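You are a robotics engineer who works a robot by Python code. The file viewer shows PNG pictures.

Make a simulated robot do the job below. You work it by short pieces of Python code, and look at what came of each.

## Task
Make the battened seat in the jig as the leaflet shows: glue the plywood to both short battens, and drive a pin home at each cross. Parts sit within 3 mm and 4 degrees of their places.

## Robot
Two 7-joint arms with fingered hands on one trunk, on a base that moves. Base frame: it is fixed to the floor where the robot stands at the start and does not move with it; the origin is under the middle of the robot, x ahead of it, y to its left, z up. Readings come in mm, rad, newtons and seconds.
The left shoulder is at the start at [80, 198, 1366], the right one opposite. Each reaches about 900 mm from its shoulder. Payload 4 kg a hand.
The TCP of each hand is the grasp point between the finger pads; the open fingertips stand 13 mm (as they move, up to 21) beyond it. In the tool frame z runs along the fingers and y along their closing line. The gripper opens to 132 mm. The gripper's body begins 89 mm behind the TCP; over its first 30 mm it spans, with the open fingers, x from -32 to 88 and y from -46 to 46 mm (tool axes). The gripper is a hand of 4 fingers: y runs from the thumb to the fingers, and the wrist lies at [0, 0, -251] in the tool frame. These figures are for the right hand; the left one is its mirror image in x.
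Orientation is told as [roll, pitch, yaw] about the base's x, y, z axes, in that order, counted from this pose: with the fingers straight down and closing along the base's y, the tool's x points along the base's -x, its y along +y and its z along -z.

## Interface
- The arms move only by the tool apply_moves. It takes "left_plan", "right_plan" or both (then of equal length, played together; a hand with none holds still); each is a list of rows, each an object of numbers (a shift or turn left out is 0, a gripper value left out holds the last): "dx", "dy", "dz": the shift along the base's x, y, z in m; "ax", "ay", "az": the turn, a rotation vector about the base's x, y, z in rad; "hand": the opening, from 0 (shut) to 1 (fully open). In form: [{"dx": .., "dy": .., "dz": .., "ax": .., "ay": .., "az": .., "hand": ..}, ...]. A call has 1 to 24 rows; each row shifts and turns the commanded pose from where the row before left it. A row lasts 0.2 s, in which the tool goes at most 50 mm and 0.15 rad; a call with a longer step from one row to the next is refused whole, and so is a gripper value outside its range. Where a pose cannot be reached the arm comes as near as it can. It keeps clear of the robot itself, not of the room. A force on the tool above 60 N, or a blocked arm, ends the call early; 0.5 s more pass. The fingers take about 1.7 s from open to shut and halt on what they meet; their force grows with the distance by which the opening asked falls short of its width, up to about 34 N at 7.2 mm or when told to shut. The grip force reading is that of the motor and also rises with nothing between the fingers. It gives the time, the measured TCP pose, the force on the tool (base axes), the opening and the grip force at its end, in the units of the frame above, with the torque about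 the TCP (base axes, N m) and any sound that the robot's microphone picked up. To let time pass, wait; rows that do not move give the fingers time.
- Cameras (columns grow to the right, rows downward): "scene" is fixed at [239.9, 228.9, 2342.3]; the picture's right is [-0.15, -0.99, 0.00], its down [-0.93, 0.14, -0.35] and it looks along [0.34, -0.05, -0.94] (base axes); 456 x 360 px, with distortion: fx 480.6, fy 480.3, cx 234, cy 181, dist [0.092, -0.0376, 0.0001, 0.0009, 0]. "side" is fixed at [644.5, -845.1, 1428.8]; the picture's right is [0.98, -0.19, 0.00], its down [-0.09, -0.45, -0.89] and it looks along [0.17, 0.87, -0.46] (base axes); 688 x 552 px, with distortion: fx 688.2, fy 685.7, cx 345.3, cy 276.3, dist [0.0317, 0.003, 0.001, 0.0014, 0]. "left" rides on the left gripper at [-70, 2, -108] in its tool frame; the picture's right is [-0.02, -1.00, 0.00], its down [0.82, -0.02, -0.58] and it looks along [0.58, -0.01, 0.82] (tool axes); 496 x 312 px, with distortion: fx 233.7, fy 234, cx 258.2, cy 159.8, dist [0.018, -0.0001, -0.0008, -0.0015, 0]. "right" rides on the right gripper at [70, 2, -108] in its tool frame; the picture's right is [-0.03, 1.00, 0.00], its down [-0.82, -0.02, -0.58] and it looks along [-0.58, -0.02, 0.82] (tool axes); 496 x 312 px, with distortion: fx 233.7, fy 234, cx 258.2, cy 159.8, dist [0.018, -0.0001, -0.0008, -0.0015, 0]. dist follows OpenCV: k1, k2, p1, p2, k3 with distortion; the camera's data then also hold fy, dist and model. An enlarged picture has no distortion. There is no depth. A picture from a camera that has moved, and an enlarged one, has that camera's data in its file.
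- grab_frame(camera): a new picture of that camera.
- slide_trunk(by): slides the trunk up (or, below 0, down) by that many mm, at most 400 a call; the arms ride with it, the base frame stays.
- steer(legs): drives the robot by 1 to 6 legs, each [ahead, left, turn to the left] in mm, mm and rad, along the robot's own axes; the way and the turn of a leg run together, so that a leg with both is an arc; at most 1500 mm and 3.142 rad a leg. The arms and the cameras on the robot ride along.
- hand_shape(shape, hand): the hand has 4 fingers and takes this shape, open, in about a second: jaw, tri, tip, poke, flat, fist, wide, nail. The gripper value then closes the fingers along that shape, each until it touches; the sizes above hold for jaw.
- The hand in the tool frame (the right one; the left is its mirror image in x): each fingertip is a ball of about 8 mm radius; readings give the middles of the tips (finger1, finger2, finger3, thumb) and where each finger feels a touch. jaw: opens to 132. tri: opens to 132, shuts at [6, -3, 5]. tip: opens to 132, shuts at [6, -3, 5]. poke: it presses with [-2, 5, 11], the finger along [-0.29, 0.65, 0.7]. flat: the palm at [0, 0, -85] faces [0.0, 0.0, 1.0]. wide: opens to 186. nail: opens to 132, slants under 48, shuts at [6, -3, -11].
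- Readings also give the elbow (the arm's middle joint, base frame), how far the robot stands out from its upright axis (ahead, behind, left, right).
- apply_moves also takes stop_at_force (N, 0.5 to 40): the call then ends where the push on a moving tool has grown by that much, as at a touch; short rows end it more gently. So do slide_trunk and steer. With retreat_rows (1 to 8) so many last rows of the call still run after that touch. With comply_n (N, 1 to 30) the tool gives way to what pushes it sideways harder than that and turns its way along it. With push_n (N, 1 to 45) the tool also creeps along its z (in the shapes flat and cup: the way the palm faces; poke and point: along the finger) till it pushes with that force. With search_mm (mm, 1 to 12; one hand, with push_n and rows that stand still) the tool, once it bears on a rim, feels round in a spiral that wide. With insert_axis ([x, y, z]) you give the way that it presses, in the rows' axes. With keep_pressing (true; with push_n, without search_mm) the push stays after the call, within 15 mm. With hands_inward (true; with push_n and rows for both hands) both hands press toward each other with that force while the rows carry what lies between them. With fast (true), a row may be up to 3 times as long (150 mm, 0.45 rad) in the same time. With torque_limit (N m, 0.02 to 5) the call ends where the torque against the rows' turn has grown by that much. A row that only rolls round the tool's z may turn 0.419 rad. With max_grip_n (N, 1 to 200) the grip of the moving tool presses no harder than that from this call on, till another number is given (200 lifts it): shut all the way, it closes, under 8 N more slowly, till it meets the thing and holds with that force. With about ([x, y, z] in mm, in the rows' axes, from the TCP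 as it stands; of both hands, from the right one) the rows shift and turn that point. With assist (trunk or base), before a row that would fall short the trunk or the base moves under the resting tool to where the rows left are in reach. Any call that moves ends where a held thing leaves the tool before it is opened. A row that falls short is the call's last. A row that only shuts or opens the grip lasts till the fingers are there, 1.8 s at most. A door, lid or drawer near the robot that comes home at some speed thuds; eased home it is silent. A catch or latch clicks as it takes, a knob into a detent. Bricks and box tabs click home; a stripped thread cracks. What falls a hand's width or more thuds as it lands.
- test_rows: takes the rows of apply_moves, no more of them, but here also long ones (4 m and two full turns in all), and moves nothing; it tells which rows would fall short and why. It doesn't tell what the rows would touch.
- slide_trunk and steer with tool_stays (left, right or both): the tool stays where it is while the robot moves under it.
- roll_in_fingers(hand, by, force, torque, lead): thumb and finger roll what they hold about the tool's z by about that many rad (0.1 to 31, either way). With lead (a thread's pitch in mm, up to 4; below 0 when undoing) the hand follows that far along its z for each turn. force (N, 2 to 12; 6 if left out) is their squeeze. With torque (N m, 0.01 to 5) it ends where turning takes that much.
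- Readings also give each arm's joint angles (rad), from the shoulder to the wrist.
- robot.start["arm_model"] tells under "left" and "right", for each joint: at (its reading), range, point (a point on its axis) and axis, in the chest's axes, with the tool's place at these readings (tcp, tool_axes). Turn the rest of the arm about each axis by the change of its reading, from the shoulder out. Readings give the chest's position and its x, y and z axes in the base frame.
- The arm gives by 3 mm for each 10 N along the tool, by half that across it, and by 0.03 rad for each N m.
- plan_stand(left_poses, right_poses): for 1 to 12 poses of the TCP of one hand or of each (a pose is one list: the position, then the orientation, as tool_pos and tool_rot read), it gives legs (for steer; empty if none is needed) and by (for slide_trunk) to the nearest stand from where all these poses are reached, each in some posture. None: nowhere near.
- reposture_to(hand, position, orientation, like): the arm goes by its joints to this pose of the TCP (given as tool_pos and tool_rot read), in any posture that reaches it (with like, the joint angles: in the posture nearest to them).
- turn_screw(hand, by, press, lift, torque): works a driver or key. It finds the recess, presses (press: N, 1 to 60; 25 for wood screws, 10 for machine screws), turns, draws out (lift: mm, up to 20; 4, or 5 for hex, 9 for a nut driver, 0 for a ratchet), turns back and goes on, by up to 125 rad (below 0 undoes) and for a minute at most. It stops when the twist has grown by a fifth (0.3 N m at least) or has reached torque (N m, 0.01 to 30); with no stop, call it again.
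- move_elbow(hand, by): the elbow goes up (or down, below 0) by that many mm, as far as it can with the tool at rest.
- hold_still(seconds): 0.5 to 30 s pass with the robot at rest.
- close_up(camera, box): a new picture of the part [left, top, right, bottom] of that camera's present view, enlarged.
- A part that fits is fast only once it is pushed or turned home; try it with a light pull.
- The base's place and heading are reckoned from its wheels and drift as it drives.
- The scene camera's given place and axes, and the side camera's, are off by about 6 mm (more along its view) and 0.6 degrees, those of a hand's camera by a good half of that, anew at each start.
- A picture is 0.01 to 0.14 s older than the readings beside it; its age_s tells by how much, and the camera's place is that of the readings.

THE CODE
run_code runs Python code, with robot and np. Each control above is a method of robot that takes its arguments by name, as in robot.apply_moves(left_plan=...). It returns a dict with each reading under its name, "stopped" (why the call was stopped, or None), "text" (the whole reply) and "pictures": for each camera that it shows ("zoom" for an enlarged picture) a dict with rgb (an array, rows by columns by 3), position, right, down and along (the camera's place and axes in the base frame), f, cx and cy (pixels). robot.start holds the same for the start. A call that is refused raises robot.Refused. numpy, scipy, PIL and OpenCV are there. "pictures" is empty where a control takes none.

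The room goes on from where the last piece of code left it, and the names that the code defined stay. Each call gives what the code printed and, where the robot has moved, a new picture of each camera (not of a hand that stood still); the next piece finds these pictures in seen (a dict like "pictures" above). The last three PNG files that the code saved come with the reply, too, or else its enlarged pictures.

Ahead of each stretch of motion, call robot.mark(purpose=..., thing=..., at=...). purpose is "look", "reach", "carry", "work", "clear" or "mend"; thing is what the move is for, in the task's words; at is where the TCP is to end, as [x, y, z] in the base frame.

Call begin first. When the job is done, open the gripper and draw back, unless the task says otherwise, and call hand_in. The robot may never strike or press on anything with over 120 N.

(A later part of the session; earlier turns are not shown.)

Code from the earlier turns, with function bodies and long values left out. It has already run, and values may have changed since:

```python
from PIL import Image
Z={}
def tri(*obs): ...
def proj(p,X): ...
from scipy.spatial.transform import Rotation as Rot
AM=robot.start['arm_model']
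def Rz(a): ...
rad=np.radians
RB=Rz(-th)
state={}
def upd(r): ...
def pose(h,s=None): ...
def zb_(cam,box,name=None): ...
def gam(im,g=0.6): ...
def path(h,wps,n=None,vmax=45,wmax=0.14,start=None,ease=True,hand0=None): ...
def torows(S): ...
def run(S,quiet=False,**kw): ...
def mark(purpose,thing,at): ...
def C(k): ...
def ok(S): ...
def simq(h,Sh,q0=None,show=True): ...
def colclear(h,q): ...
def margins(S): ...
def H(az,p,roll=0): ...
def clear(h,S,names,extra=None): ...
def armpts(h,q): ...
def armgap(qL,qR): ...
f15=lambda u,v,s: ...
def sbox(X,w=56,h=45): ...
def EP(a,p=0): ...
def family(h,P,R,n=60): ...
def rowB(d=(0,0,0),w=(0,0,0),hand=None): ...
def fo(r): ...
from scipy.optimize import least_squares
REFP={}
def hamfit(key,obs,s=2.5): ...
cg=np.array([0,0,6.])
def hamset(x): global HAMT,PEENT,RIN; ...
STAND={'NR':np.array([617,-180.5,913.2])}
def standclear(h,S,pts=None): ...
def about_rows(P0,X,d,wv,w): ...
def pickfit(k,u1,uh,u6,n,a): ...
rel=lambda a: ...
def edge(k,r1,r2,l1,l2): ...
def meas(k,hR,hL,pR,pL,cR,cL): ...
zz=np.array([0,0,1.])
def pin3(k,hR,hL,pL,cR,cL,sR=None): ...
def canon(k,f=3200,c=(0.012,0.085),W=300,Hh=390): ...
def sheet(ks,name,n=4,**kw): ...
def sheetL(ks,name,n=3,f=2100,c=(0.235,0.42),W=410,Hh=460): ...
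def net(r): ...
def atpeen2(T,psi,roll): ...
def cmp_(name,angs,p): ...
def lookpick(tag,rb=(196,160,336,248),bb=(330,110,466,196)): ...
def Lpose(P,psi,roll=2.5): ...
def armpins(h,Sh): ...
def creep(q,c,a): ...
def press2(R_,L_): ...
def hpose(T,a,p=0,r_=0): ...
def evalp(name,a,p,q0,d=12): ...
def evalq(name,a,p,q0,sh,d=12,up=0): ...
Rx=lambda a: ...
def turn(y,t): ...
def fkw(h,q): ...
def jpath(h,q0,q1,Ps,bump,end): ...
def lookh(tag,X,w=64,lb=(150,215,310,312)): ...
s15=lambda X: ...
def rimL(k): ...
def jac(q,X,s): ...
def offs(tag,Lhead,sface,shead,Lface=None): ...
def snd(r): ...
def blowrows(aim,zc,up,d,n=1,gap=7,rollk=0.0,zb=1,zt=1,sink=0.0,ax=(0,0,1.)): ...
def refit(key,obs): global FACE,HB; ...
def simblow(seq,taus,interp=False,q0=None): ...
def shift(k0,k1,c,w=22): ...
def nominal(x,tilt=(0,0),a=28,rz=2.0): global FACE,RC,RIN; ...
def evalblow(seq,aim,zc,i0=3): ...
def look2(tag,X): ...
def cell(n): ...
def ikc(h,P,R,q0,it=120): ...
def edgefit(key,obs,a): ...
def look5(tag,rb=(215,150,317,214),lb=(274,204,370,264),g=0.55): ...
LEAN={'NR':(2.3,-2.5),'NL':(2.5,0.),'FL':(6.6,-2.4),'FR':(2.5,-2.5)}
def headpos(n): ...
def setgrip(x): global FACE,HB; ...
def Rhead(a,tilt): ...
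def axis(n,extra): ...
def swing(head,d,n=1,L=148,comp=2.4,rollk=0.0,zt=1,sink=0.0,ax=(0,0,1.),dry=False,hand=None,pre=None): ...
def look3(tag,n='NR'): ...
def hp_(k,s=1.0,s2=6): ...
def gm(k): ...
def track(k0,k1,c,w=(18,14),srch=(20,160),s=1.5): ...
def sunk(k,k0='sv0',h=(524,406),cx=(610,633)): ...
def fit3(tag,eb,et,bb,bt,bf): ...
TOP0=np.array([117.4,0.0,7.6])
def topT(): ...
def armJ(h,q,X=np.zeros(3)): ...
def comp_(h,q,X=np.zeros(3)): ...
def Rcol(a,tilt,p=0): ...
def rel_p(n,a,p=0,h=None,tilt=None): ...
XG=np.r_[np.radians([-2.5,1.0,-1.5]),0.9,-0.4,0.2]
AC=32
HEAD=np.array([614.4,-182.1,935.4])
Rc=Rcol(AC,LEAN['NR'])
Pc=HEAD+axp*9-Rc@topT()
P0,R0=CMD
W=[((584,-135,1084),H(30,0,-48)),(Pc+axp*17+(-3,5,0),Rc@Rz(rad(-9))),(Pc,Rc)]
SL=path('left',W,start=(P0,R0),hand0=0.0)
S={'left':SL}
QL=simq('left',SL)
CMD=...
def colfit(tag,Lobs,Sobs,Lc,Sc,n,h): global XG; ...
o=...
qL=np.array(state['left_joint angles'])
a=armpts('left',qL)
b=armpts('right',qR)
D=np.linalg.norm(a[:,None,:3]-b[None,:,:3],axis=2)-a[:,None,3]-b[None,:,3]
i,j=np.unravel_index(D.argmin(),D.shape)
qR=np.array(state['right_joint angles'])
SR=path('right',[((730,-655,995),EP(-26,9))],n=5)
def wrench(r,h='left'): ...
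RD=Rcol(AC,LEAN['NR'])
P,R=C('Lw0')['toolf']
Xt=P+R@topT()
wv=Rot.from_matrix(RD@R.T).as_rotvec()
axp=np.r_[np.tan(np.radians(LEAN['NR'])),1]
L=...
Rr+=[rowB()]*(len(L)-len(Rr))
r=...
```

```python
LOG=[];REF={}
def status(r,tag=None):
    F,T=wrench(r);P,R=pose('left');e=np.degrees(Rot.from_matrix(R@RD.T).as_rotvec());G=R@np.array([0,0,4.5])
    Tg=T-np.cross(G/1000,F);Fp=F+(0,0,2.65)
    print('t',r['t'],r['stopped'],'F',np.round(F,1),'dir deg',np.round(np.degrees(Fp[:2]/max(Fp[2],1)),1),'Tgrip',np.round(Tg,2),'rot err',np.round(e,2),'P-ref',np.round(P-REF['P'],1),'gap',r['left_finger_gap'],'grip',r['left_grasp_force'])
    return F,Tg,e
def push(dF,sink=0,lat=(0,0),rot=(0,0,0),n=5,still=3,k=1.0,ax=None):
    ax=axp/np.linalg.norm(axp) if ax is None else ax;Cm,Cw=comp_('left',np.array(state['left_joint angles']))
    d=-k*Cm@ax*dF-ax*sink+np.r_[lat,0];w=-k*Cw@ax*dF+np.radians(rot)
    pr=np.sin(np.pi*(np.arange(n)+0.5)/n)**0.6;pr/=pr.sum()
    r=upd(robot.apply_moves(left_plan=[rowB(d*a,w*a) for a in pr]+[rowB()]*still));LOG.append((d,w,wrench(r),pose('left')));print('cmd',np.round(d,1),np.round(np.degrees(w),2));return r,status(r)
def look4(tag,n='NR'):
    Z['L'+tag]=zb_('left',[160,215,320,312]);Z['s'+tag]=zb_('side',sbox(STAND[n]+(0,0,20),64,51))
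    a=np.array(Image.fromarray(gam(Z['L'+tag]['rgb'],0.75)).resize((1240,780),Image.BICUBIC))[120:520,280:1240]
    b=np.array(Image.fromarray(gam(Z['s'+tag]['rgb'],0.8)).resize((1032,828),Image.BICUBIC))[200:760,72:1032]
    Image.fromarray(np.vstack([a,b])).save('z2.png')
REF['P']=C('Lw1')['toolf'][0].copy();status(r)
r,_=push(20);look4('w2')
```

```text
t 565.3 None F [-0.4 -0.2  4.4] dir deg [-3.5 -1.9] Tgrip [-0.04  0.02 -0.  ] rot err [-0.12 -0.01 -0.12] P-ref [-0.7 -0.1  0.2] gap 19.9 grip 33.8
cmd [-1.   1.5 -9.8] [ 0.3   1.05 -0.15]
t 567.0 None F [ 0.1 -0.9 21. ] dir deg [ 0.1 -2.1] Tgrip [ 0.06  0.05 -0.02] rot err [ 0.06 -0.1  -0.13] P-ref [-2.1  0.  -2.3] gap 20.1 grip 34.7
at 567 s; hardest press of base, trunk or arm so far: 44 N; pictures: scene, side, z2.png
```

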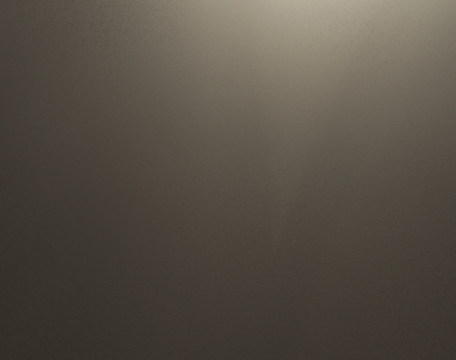

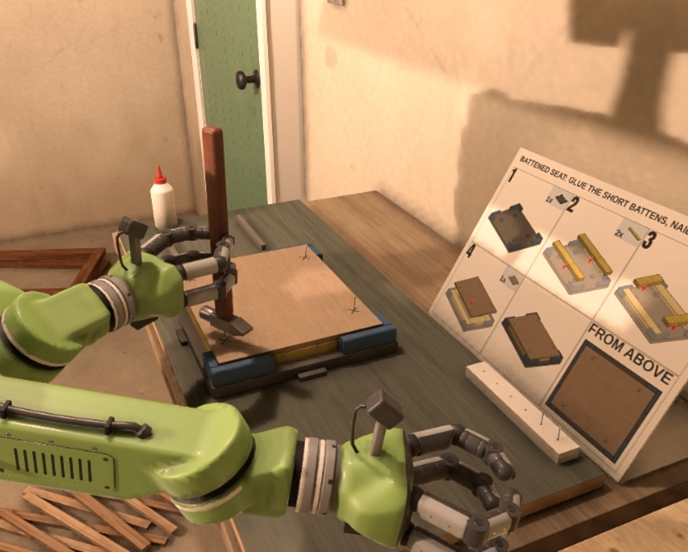

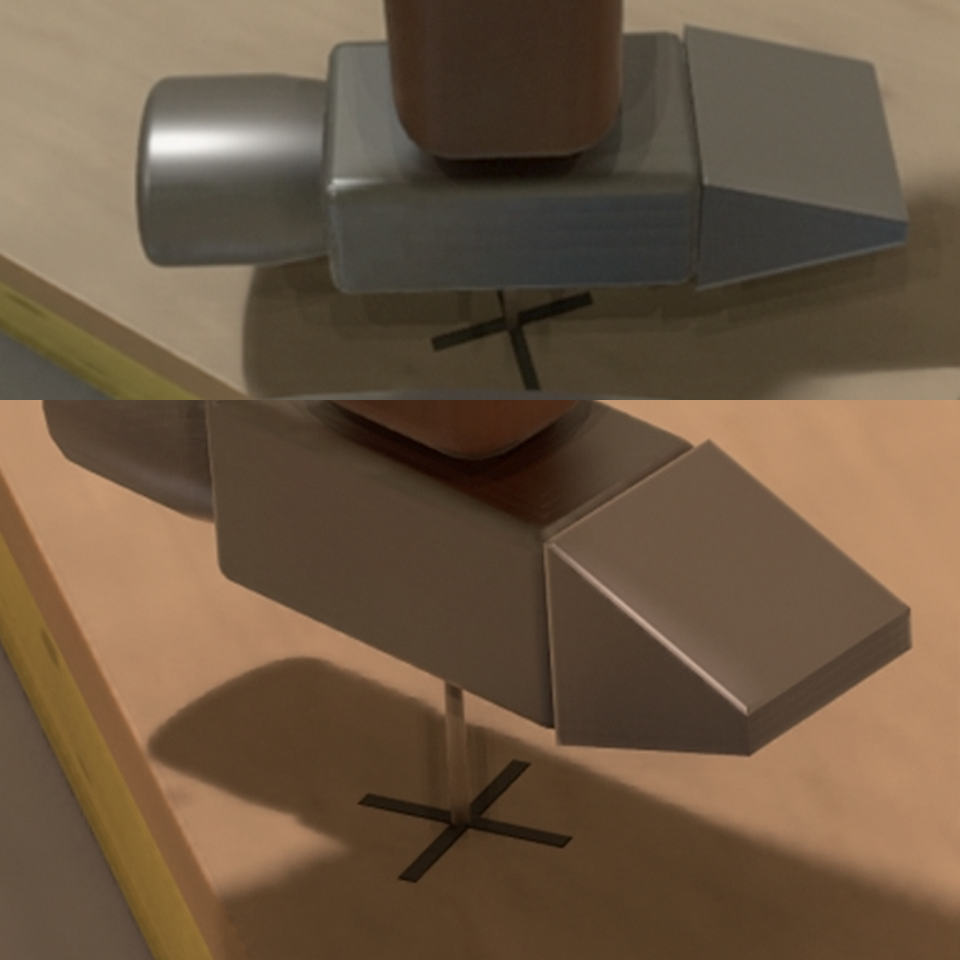

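```python
r,_=push(21,lat=(1.2,0));look4('w3')
```

```text
cmd [  0.2   1.6 -10.3] [ 0.31  1.1  -0.15]
t 569.1 None F [ 0.8 -2.2 36. ] dir deg [ 1.2 -3.2] Tgrip [-0.05 -0.03  0.03] rot err [ 0.29  0.32 -0.29] P-ref [-2.3  0.4 -3.7] gap 20.2 grip 33.6
at 570 s; hardest press of base, trunk or arm so far: 44 N; pictures: scene, side, z2.png
```

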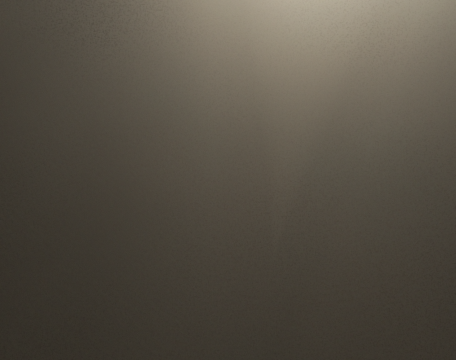

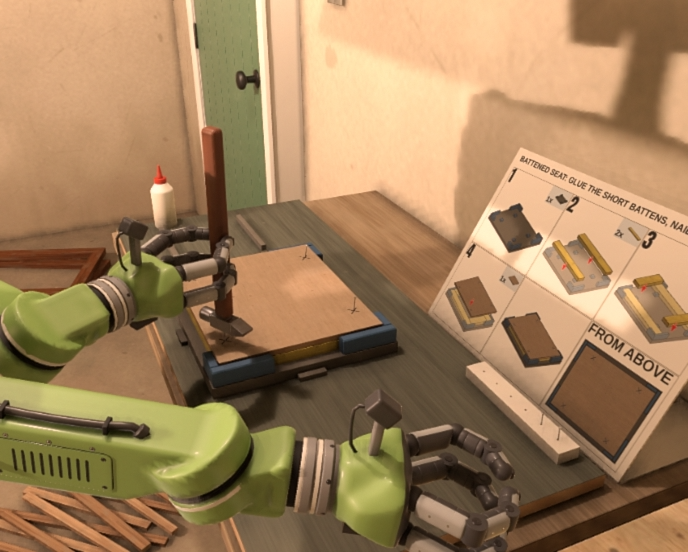

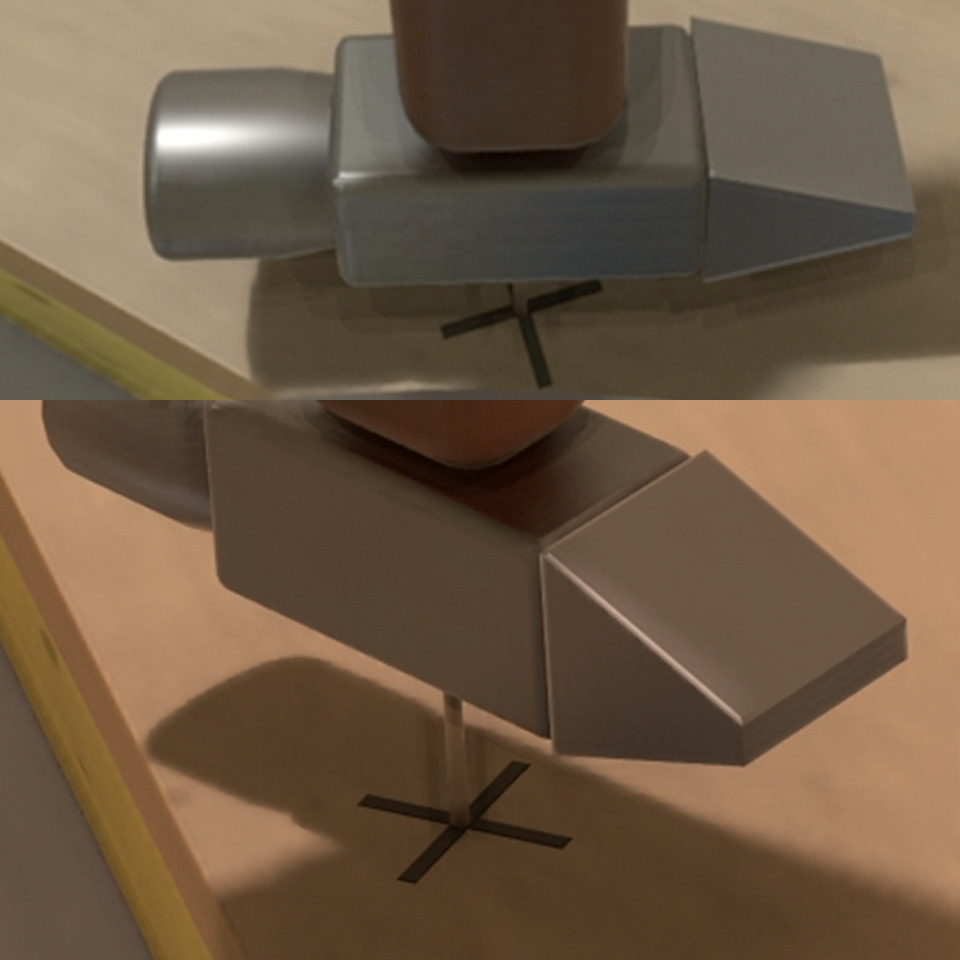

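```python
r,_=push(10,sink=3,lat=(0.6,0.2),rot=(-0.2,-0.2,0.2));look4('w4')
def htrack(k,k0='sw1'):
    a,sa=track(k0,k,(823,520),w=(22,26),srch=(30,170));b,sb=track(k0,k,(480,668),w=(14,12),srch=(15,15));return a,b,sa,sb
for k in('sw2','sw3','sw4'): a,b,sa,sb=htrack(k);print(k,np.round(a,1),np.round(b,1),round(sa,2),round(sb,2),'down %.2f'%((a-b)[1]/10.1))
```

```text
cmd [-0.   1.1 -7.9] [-0.05  0.33  0.13]
t 571.2 None F [ 1.  -3.2 47.6] dir deg [ 1.1 -3.7] Tgrip [-0.09 -0.03 -0.05] rot err [ 0.27 -0.12  0.09] P-ref [-4.2  1.1 -4.8] gap 20.2 grip 33.9
sw2 [-2.8  7. ] [-0.8  1.5] 0.97 0.96 down 0.54
sw3 [-7.8 17.3] [-0.5  1.6] 0.95 0.97 down 1.56
sw4 [-11.3  27.9] [-1.3  3. ] 0.94 0.99 down 2.46
at 572 s; hardest press of base, trunk or arm so far: 44 N; pictures: scene, left, side, z2.png
```

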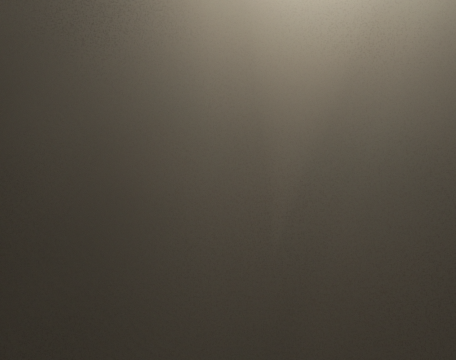

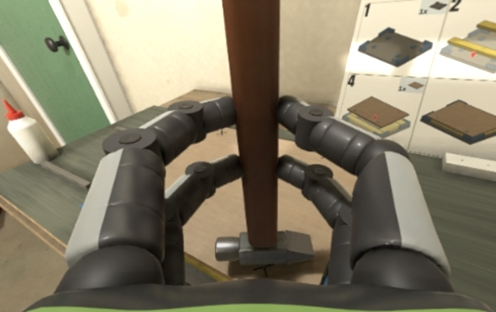

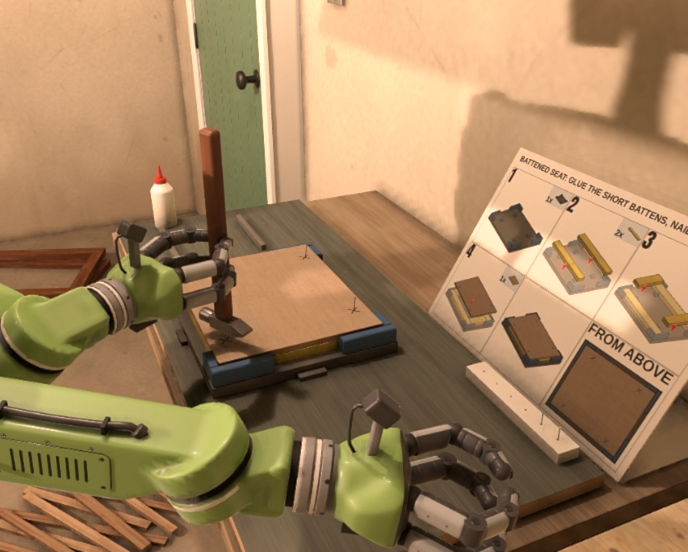

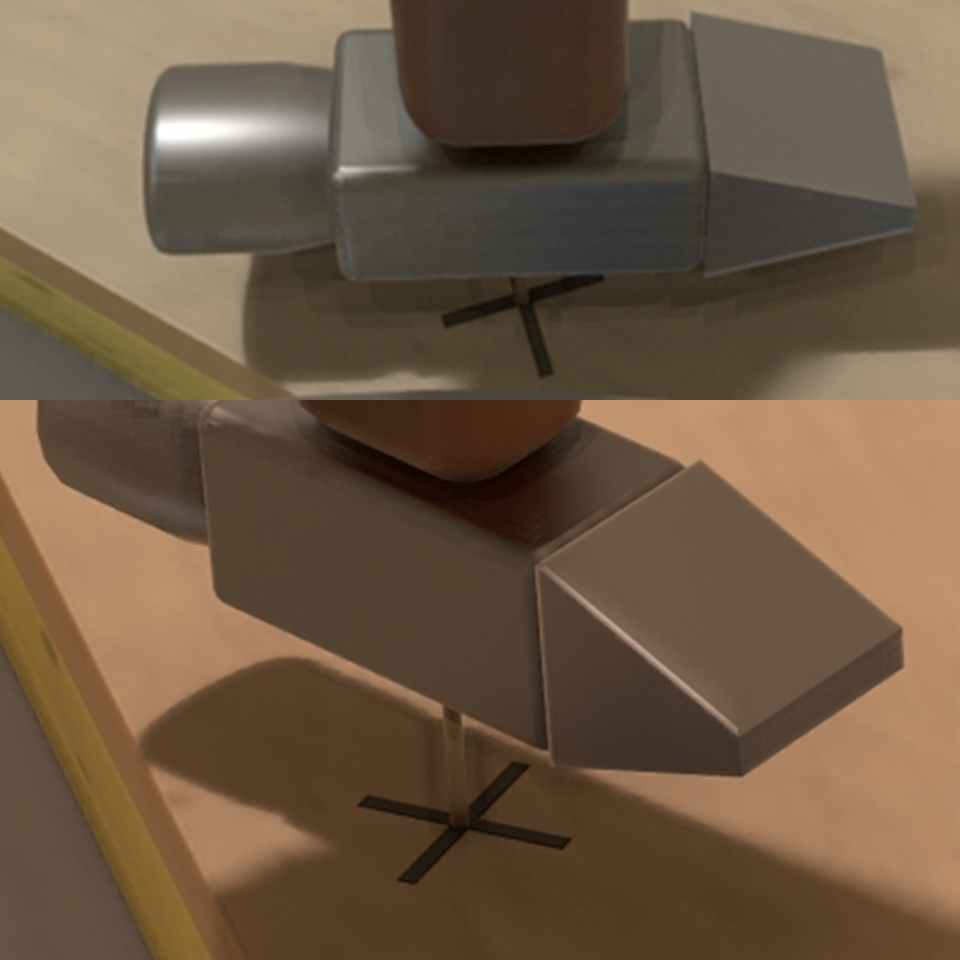

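```python
r=upd(robot.hold_still(seconds=3));status(r);look4('w5')
a,b,sa,sb=htrack('sw5');print(np.round(a,1),np.round(b,1),round(sa,2),round(sb,2),'down %.2f'%((a-b)[1]/10.1))
```

```text
t 574.7 None F [ 0.7 -3.  45.1] dir deg [ 0.9 -3.6] Tgrip [-0.13 -0.03 -0.01] rot err [0.4  0.12 0.04] P-ref [-3.6  1.5 -6.8] gap 20.2 grip 34.7
[-12.2  41.5] [-1.5  2.8] 0.96 0.99 down 3.83
at 575 s; hardest press of base, trunk or arm so far: 44 N; pictures: scene, side, z2.png
```

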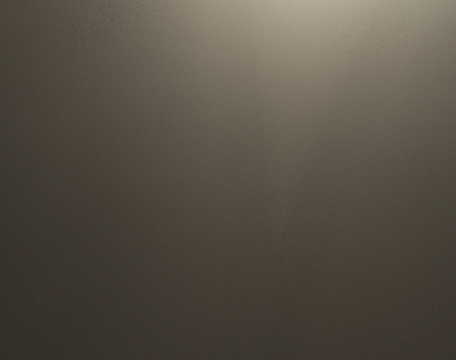

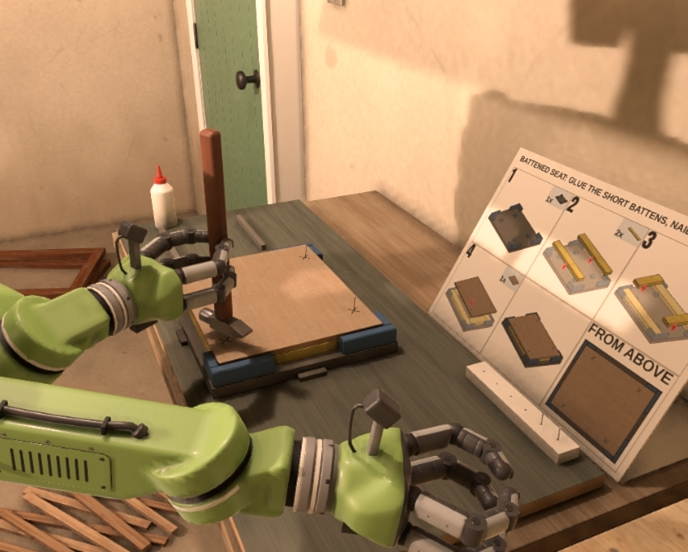

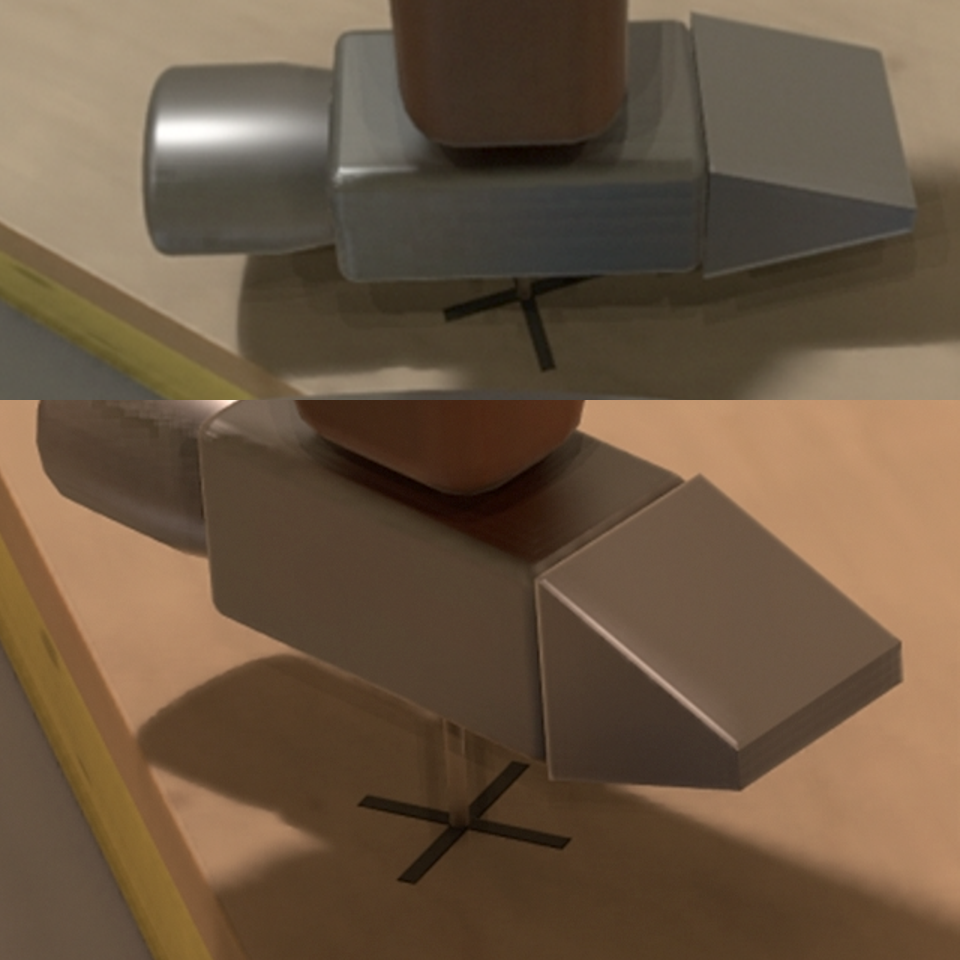

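```python
def feed(rate,Ft=54.5,dRD=(0,0,0),n=22,still=2,gain=0.6,tag=None):
    "one stretch of steady pushing; dRD: turn of the column about the pin's head, degrees"
    global RD
    F,T=wrench(LAST[0]);P,R=pose('left');e=Rot.from_matrix(R@RD.T).as_rotvec();Tg=T-np.cross(R@np.array([0,0,4.5])/1000,F)
    wd=np.radians(dRD);RD=Rot.from_rotvec(wd).as_matrix()@RD
    col=-(RD@RIN)[:,0];Cm,Cw=comp_('left',np.array(state['left_joint angles']));dF=float(np.clip(Ft-F@col,-10,18))
    d1=-Cm@col*dF+np.r_[-Tg[1],Tg[0],0]/0.07*gain;w1=-Cw@col*dF-0.6*e
    d2=-axp/np.linalg.norm(axp)*rate*0.2*(n+still)+np.cross(wd,-R@topT());w2=wd
    p1=np.zeros(n);m=min(n,6);p1[:m]=np.sin(np.pi*(np.arange(m)+0.5)/m);p1/=p1.sum()
    r=upd(robot.apply_moves(left_plan=[rowB(d1*a+d2/n,w1*a+w2/n) for a in p1]+[rowB()]*still));LAST[0]=r;status(r);return r
LAST=[r]
def hnow(tag,k0='sw1',h0=21.2,n='NR',c=(823,520),cx=(480,668)):
    Z['s'+tag]=zb_('side',sbox(STAND[n]+(0,0,20),64,51));a,sa=track(k0,'s'+tag,c,w=(22,26),srch=(30,170));b,sb=track(k0,'s'+tag,cx,w=(14,12),srch=(8,8))
    h=h0-(a[1]-(b[1] if sb>0.8 else 3))/10.1;print('   height by peen corner %.2f'%h,np.round(a,1),round(sa,2),round(sb,2));return h
for i in range(3):
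    r=feed(0.42);hnow('w6')
    if r['stopped'] or wrench(r)[0][2]>57.5: break
look4('w6')
```

```text
t 579.6 None F [ 0.2 -2.7 51.3] dir deg [ 0.3 -2.8] Tgrip [ 0.02 -0.06 -0.04] rot err [ 0.12  0.03 -0.3 ] P-ref [ -4.2  -1.3 -11.2] gap 20.2 grip 34.2
   height by peen corner 15.37 [-14.7  61.6] 0.96 0.98
t 584.5 None F [ 0.3 -2.8 53.3] dir deg [ 0.3 -2.8] Tgrip [-0.06 -0.1   0.01] rot err [ 0.02  0.44 -0.16] P-ref [ -4.   -0.  -12.7] gap 20.2 grip 34.4
   height by peen corner 14.33 [-13.8  71.7] 0.89 0.95
t 589.4 None F [ 0.1 -3.3 52.6] dir deg [ 0.1 -3.4] Tgrip [-0.01  0.04  0.02] rot err [0.28 0.34 0.28] P-ref [ -3.6  -0.9 -15.1] gap 20.3 grip 34.1
   height by peen corner 12.33 [-4.8 91.9] 0.77 0.95
at 590 s; hardest press of base, trunk or arm so far: 44 N; pictures: scene, left, side, z2.png
```

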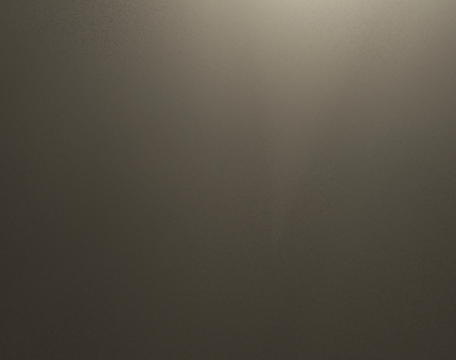

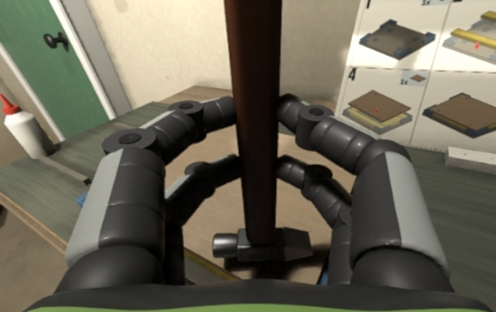

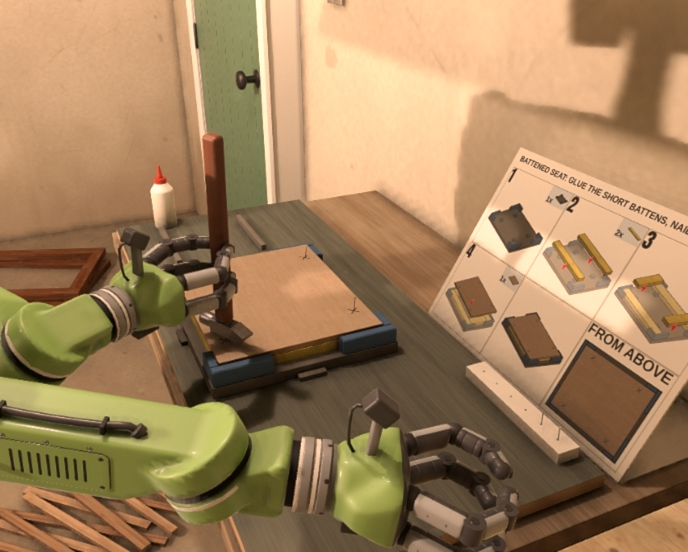

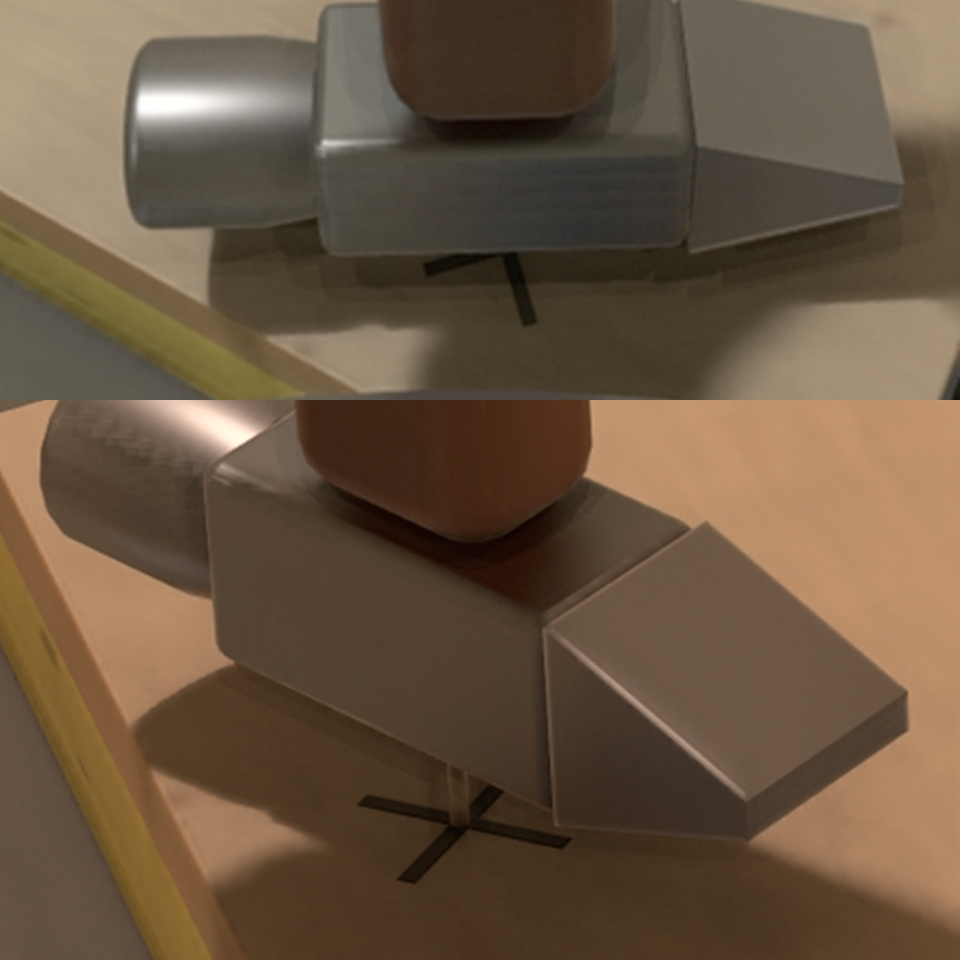

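```python
def hamfit2(tag,Lobs,Sobs,butt=None):
    "hammer pose from both cameras; gives the in-grip fit"
    ql,qs=C('L'+tag),C('s'+tag);P,R=ql['toolf'];c=cg
    def pt(x,X): return P+R@(c+x[3:6]+Rot.from_rotvec(x[:3]).as_matrix()@(X-c))
    def res(x):
        o=[]
        for k,uv in Lobs.items(): o+=list(proj(ql,pt(x,REFP[k]))-np.array(f15(*uv,2.5)))
        for k,uv in Sobs.items(): o+=list((proj(qs,pt(x,REFP[k])+x[6:9])-np.array(f15(*uv,1.5)))*0.6)
        return np.r_[o,x[3]*0.05,x[4:6]*1.5,(x[6:9]-SOFF)*1.0]
    x=least_squares(res,np.r_[XG,SOFF]).x;Rw=R@Rot.from_rotvec(x[:3]).as_matrix()
    print('rot',np.round(np.degrees(x[:3]),1),'t',np.round(x[3:6],1),'side off',np.round(x[6:],1),'res',np.round(np.abs(res(x)).max(),2),'column tilt',np.round(np.degrees(-Rw[:2,0]),1),'top',np.round(pt(x,TOP0),1));return x
SOFF=np.zeros(3)
x0=hamfit2('w0',dict(eb=(1151,193),et=(1185,351),bb=(963,155),bt=(982,316),bf=(977,419)),dict(bt=(632,264),bb=(791,161),et=(834,427),eb=(995,322),bf=(643,467)))
SOFF=x0[6:].copy()
def comp4(Lo,So): return {k:(u+280,v+120) for k,(u,v) in Lo.items()},{k:(u+72,v-200) for k,(u,v) in So.items()}
x=hamfit2('w6',*comp4(dict(eb=(868,27),et=(904,184),bt=(697,147),bf=(692,252)),dict(bt=(549,630),bb=(707,522),et=(746,797),eb=(907,690),bf=(556,824))))
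p=zb_('side',[170,120,290,350]);Z['sw6h']=p;Image.fromarray(gam(p['rgb'],0.8)).resize((1032,828),Image.BICUBIC).save('z3.png')
for n_,X in(('top',TOP0),('butt',np.array([-165,0,0.5]))):
    P,R=C('Lw6')['toolf'];print(n_,(proj(C('sw6h'),P+R@(cg+x[3:6]+Rot.from_rotvec(x[:3]).as_matrix()@(X-cg))+x[6:])+0.5)*1.5)
```

```text
rot [-2.   0.8 -3. ] t [ 2.9 -0.   0.9] side off [-0.7  0.1 -1.1] res 2.56 column tilt [ 1.4 -1.2] top [ 618.  -183.7  942. ]
rot [-2.1 -0.1 -2.6] t [-3.5  0.1  0.8] side off [-0.3  0.5 -1.4] res 2.65 column tilt [ 1.9 -3.3] top [ 615.7 -182.   927.1]
top [496.57 760.24]
butt [451.23  48.62]
at 590 s; hardest press of base, trunk or arm so far: 44 N; pictures: z3.png
```

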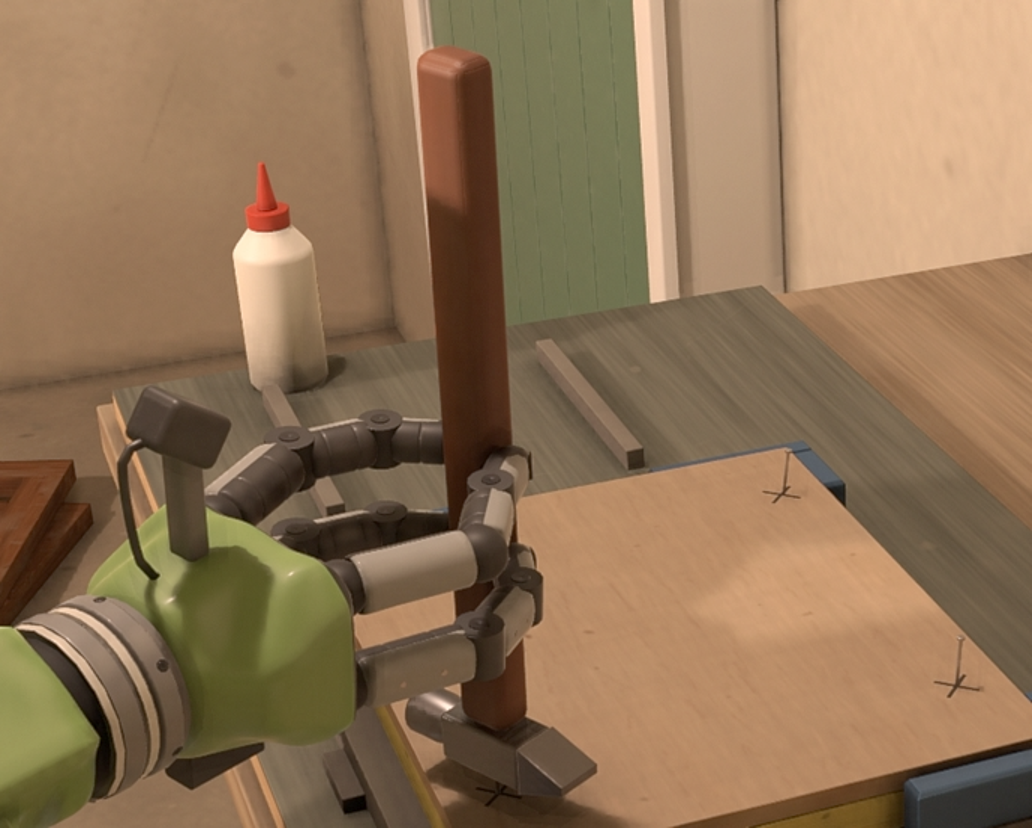

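```python
XG=x[:6].copy();setgrip(XG);AXH=np.array([1,0,0.035])
for i in range(4):
    r=feed(0.45,Ft=55,dRD=(-1.05,-0.08,0));hnow('w7',k0='sw6',h0=12.33,c=(818,612))
    if r['stopped'] or wrench(r)[0][2]>57.5: break
look4('w7')
```

```text
t 594.6 None F [ 0.2 -2.5 53. ] dir deg [ 0.2 -2.6] Tgrip [-0.01  0.03  0.03] rot err [ 0.2   0.27 -0.33] P-ref [ -3.2   1.3 -17.6] gap 20.3 grip 34.0
   height by peen corner 11.75 [-2.3  5.8] 0.85 0.99
t 599.5 None F [ 0.4 -1.7 53.6] dir deg [ 0.4 -1.7] Tgrip [ 0.02  0.   -0.02] rot err [ 0.08  0.33 -0.13] P-ref [ -2.8   4.  -22.9] gap 20.3 grip 33.7
   height by peen corner 11.49 [-0.1  8.3] 0.69 0.99
t 604.4 None F [ 0.  -0.6 53.1] dir deg [ 0.  -0.6] Tgrip [0.02 0.08 0.02] rot err [-0.13  0.14  0.18] P-ref [ -2.2   7.7 -25.3] gap 20.3 grip 34.1
   height by peen corner 11.57 [2.8 7.5] 0.68 0.99
t 609.6 None F [ 0.1  0.  52.5] dir deg [0.1 0. ] Tgrip [ 0.    0.01 -0.02] rot err [ 0.22  0.47 -0.15] P-ref [ -3.4   9.5 -28.5] gap 20.3 grip 34.5
   height by peen corner 10.88 [-2.9 14.5] 0.58 0.99
at 610 s; hardest press of base, trunk or arm so far: 44 N; pictures: scene, left, side, z2.png
```

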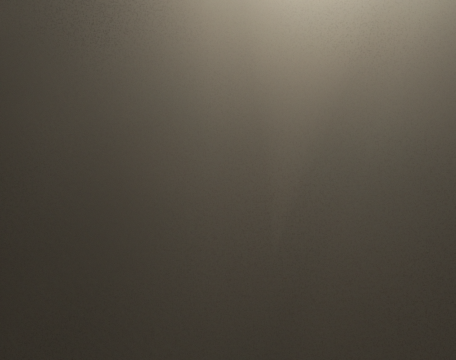

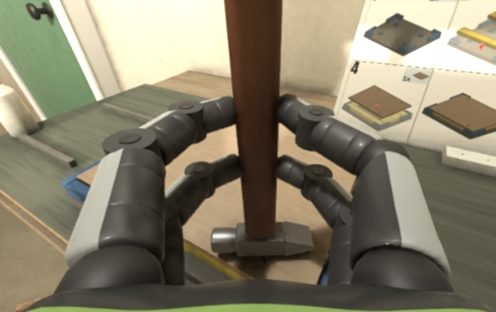

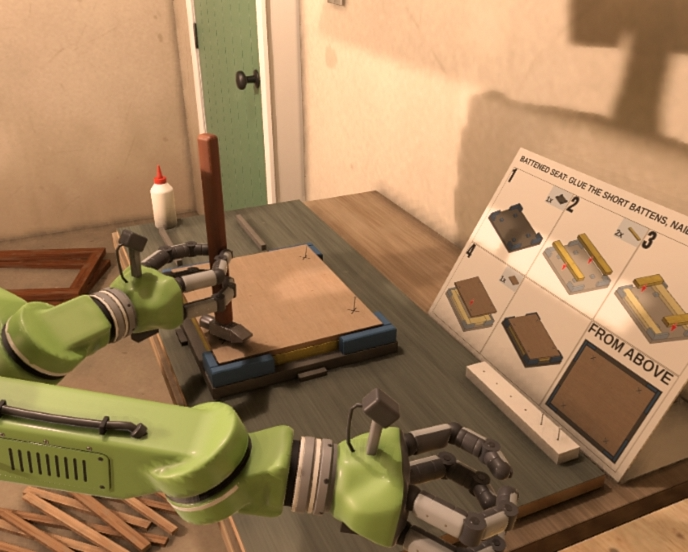

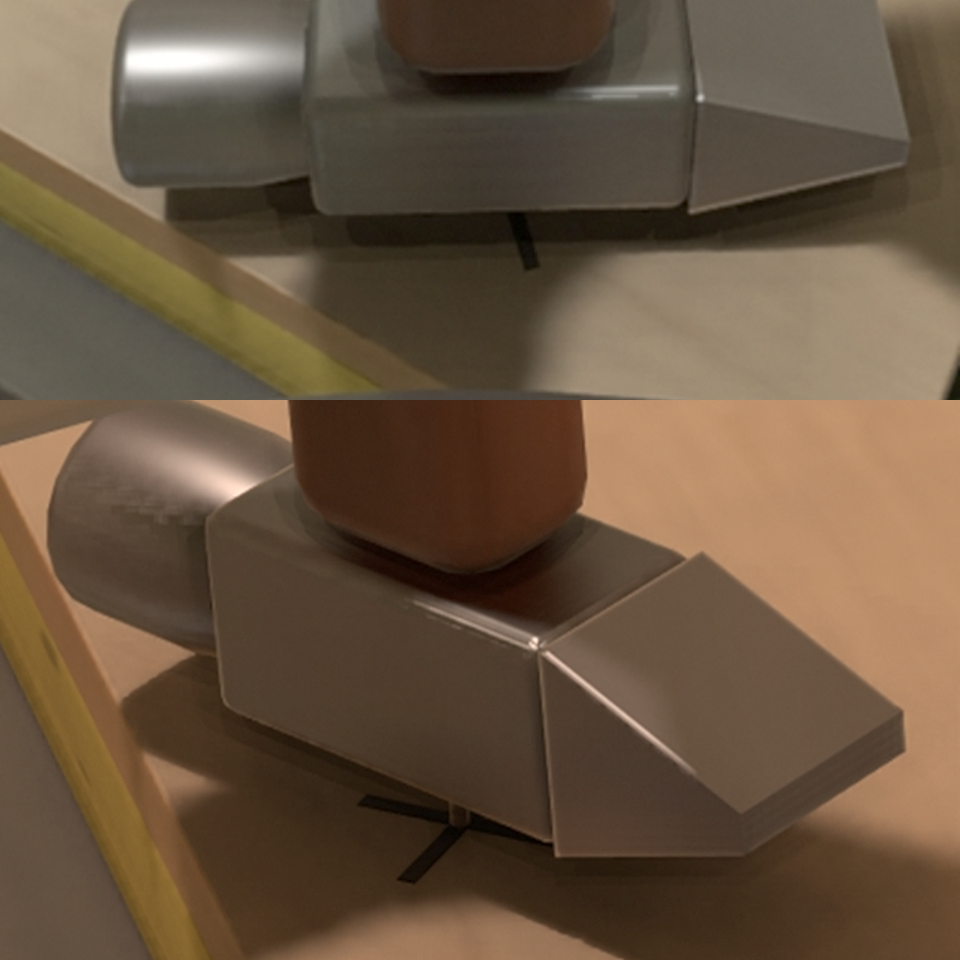

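```python
x=hamfit2('w7',*comp4(dict(et=(908,141),bt=(701,98),bf=(691,213)),dict(bt=(543,652),bb=(703,552),et=(742,812),eb=(902,711),bf=(556,856))))
XG=x[:6].copy();setgrip(XG)
BUTT0=np.array([-163.,0,0.3])
def buttW():
    P,R=pose('left');return P+R@(cg+XG[3:]+RIN@(BUTT0-cg))
Bw=buttW();print(Bw)
p=zb_('side',[185,120,235,160]);Z['sb0']=p;Image.fromarray(gam(p['rgb'],0.8)).resize((1032,828),Image.BICUBIC).save('z3.png');print((proj(C('sb0'),Bw+x[6:])+0.5)*1.5)
PRESS=np.array([-26.6,0,-11.])   # underside of the shut lower fingertips
def rbutt(B,a,p=0):
    R=EP(a,p);return B-R@PRESS,R
qR=np.array(state['right_joint angles']);qL=np.array(state['left_joint angles'])
QLs={'NR':qL}
for n,a in(('FR',28),('FL',47),('NL',47)):
    P,R=rel_p(n,a,h=10);QLs[n]=ikc('left',P,R,qL)[0]
for n in('NR','FR','FL','NL'):
    B=STAND[n]+(0,0,10+281)
    for a in(-15,5,25,45,60):
        P,R=rbutt(B,a);F_=[q for q in family('right',P,R,40)] if False else None
        q,e=ikc('right',P,R,[-0.5,-0.4,1.2,1.2,1.2,1.4,-0.2] if a<30 else [0.2,-0.3,1.2,1.2,1.5,1.0,0.]);Cm,Cw=comp_('right',q)
        print(n,a,np.round(q,2).tolist(),'e %.3f'%e,'col',round(colclear('right',q)),'armgap',round(armgap(QLs[n],q)),'creep',np.round(Cm@zz,2))
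```

```text
rot [-2.1  0.2 -2.2] t [-12.2   0.1   0.8] side off [-0.2  0.4 -1.2] res 2.13 column tilt [2.1 0.7] top [ 615.7 -180.5  921.5]
[ 619.14 -179.57 1202.24]
[464.03 288.27]
NR -15 [-0.82, -0.69, 1.43, 1.27, 1.42, 1.33, -0.86] e 0.000 col 100 armgap 16 creep [-0.01 -0.    0.6 ]
NR 5 [-0.62, -1.07, 1.58, 1.43, 1.93, 0.74, -0.84] e 0.001 col 88 armgap 45 creep [0.01 0.03 0.71]
NR 25 [-0.43, -1.15, 1.56, 1.51, 2.86, 0.42, -1.51] e 0.085 col 71 armgap 58 creep [0.02 0.01 0.78]
NR 45 [-0.02, -0.96, 1.57, 1.35, 1.46, -0.99, 0.79] e 0.000 col 16 armgap 70 creep [ 0.02 -0.01  0.67]
NR 60 [0.1, -0.76, 1.63, 1.04, 1.81, -1.39, 0.77] e 0.000 col -4 armgap 72 creep [ 0.01 -0.01  0.6 ]
FR -15 [-0.51, 0.04, 1.18, 0.66, 1.62, 0.96, -0.68] e 0.001 col 88 armgap -44 creep [-0.    0.02  0.8 ]
FR 5 [-0.35, -0.23, 1.51, 0.55, 2.22, 0.43, -0.9] e 0.000 col 64 armgap -5 creep [-0.01  0.04  0.91]
FR 25 [-0.3, -0.25, 1.66, 0.29, 2.86, 0.1, -1.34] e 0.181 col 59 armgap 2 creep [0.01 0.02 0.96]
FR 45 [-0.0, 0.01, 1.42, 0.32, 1.63, -0.93, 0.51] e 0.000 col 97 armgap 70 creep [ 0.02 -0.02  0.79]
FR 60 [0.07, 0.32, 1.1, 0.31, 1.86, -1.33, 0.56] e 0.000 col 152 armgap 86 creep [ 0.04 -0.01  0.71]
FL -15 [-0.8, 0.85, 0.52, 0.22, 1.24, 1.25, -0.38] e 0.000 col 150 armgap -17 creep [0.05 0.07 0.75]
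FL 5 [-0.71, 0.39, 0.96, 0.41, 1.64, 0.75, -0.52] e 0.000 col 115 armgap -21 creep [0.01 0.04 0.87]
FL 25 [-0.56, 0.22, 1.35, 0.1, 2.22, 0.18, -0.74] e 0.000 col 104 armgap 19 creep [0.   0.05 0.95]
FL 45 [-0.4, 0.29, 1.28, 0.08, 1.48, -0.46, 0.34] e 0.000 col 119 armgap 50 creep [ 0.04 -0.01  0.89]
FL 60 [-0.3, 0.49, 0.99, 0.17, 1.7, -0.88, 0.36] e 0.000 col 153 armgap 71 creep [ 0.05 -0.    0.83]
NL -15 [-1.1, 0.11, 1.11, 0.65, 1.15, 1.64, -0.8] e 0.000 col 115 armgap 15 creep [0.   0.01 0.6 ]
NL 5 [-1.02, -0.27, 1.31, 0.91, 1.53, 1.16, -0.79] e 0.000 col 108 armgap 24 creep [-0.01 -0.    0.7 ]
NL 25 [-0.85, -0.61, 1.59, 0.93, 2.06, 0.62, -0.88] e 0.000 col 101 armgap 51 creep [-0.02  0.03  0.83]
NL 45 [-0.74, -0.71, 1.66, 0.93, 2.86, 0.35, -1.48] e 0.117 col 96 armgap 60 creep [-0.    0.01  0.9 ]
NL 60 [-0.46, -0.56, 1.61, 0.83, 1.33, -0.77, 0.73] e 0.000 col 87 armgap 80 creep [ 0.02 -0.01  0.79]
at 610 s; hardest press of base, trunk or arm so far: 44 N; pictures: z3.png
```

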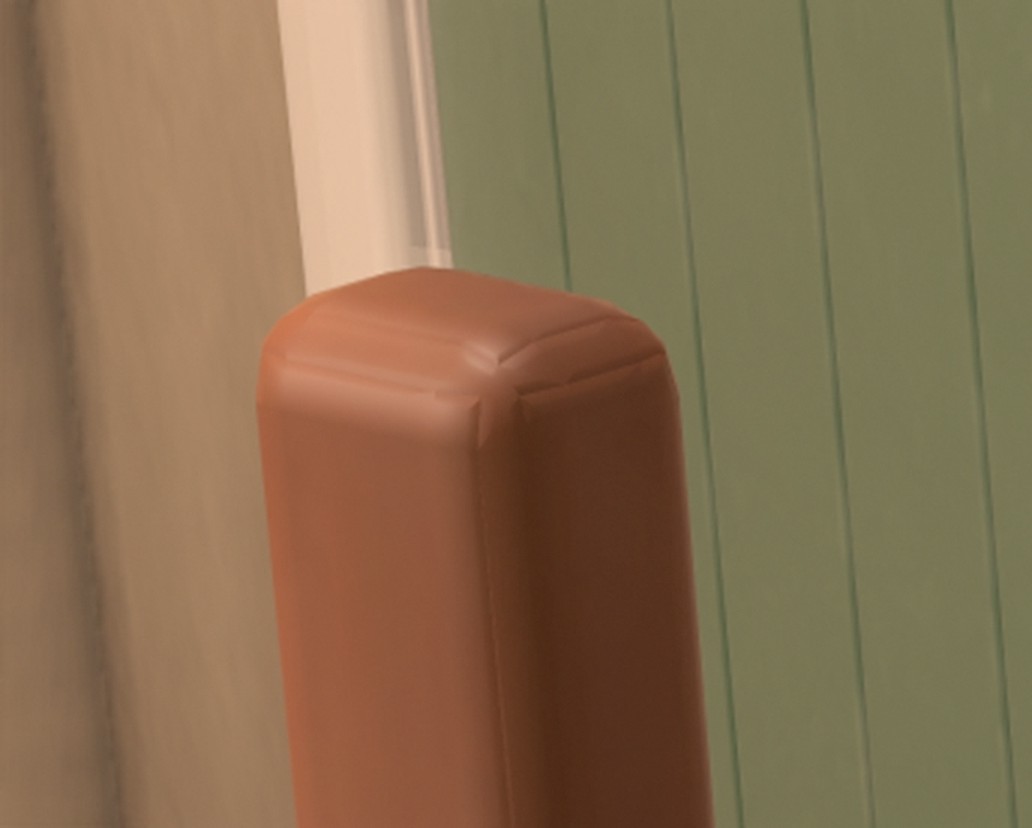

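```python
def rbutt(B,a,p=0):
    R=EP(a,p);return np.array(B,float)+(0,0,8.5)-R@np.array([-18,0,-11.]),R
for n in('NR','NL'):
    B=STAND[n]+(0,0,10+279)
    for p_ in(20,30):
        for a in(-5,10,25,40):
            P,R=rbutt(B,a,p_)
            q,e=ikc('right',P,R,[-0.5,-0.6,1.3,1.2,2.0,1.2,-0.8]);Cm,Cw=comp_('right',q)
            print(n,p_,a,np.round(q,2).tolist(),'e %.3f'%e,'col',round(colclear('right',q)),'armgap',round(armgap(QLs[n],q)),'creep',np.round(Cm@zz,2))
print(qR,AM['right']['range'])
```

```text
NR 20 -5 [-0.69, -0.77, 1.63, 1.32, 1.95, 1.44, -1.33] e 0.000 col 93 armgap 66 creep [ 0.05 -0.03  0.64]
NR 20 10 [-0.52, -0.93, 1.66, 1.46, 2.43, 1.2, -1.57] e 0.000 col 81 armgap 85 creep [ 0.05 -0.01  0.71]
NR 20 25 [-0.31, -0.56, 1.18, 1.79, 2.86, 1.42, -2.07] e 0.001 col 62 armgap 57 creep [ 0.01 -0.02  0.62]
NR 20 40 [-0.2, 0.43, -0.2, 2.57, 2.86, 2.04, -2.42] e 0.090 col 151 armgap -28 creep [-0.01 -0.02  0.37]
NR 30 -5 [-0.64, -0.62, 1.66, 1.25, 2.0, 1.7, -1.55] e 0.000 col 96 armgap 69 creep [ 0.06 -0.04  0.6 ]
NR 30 10 [-0.5, -0.73, 1.66, 1.38, 2.4, 1.55, -1.78] e 0.000 col 88 armgap 83 creep [ 0.06 -0.03  0.64]
NR 30 25 [-0.32, -0.76, 1.66, 1.41, 2.81, 1.51, -2.1] e 0.000 col 72 armgap 91 creep [ 0.05 -0.01  0.64]
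NR 30 40 [-0.15, 0.15, 0.46, 2.12, 2.86, 2.16, -2.53] e 0.000 col 111 armgap -24 creep [-0.   -0.01  0.39]
NL 20 -5 [-1.03, 0.01, 1.37, 0.68, 1.62, 1.63, -1.11] e 0.000 col 117 armgap 68 creep [ 0.05 -0.01  0.64]
NL 20 10 [-0.95, -0.22, 1.47, 0.87, 1.96, 1.38, -1.25] e 0.000 col 114 armgap 76 creep [ 0.05 -0.01  0.72]
NL 20 25 [-0.83, -0.39, 1.55, 0.97, 2.38, 1.16, -1.49] e 0.000 col 108 armgap 90 creep [ 0.04 -0.    0.79]
NL 20 40 [-0.68, -0.42, 1.53, 1.05, 2.86, 1.11, -1.89] e 0.001 col 109 armgap 101 creep [ 0.04 -0.    0.8 ]
NL 30 -5 [-0.99, 0.1, 1.41, 0.58, 1.73, 1.77, -1.25] e 0.000 col 108 armgap 89 creep [ 0.08 -0.02  0.62]
NL 30 10 [-0.92, -0.1, 1.52, 0.73, 2.03, 1.57, -1.41] e 0.000 col 115 armgap 96 creep [ 0.07 -0.01  0.69]
NL 30 25 [-0.81, -0.25, 1.61, 0.82, 2.4, 1.41, -1.64] e 0.001 col 114 armgap 108 creep [ 0.06 -0.    0.74]
NL 30 40 [-0.68, -0.31, 1.65, 0.83, 2.78, 1.34, -1.96] e 0.000 col 102 armgap 121 creep [0.06 0.01 0.75]
[ 0.51 -0.35  1.2   0.56  1.66 -0.06 -0.08] [[-1.8675, 1.8675], [-1.15192, 2.16421], [-0.45379, 1.65806], [0.03491, 2.56563], [-2.86234, 2.86234], [-2.86234, 2.86234], [-3.00197, 3.00197]]
at 610 s; hardest press of base, trunk or arm so far: 44 N; pictures: none, as the robot has not moved
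```

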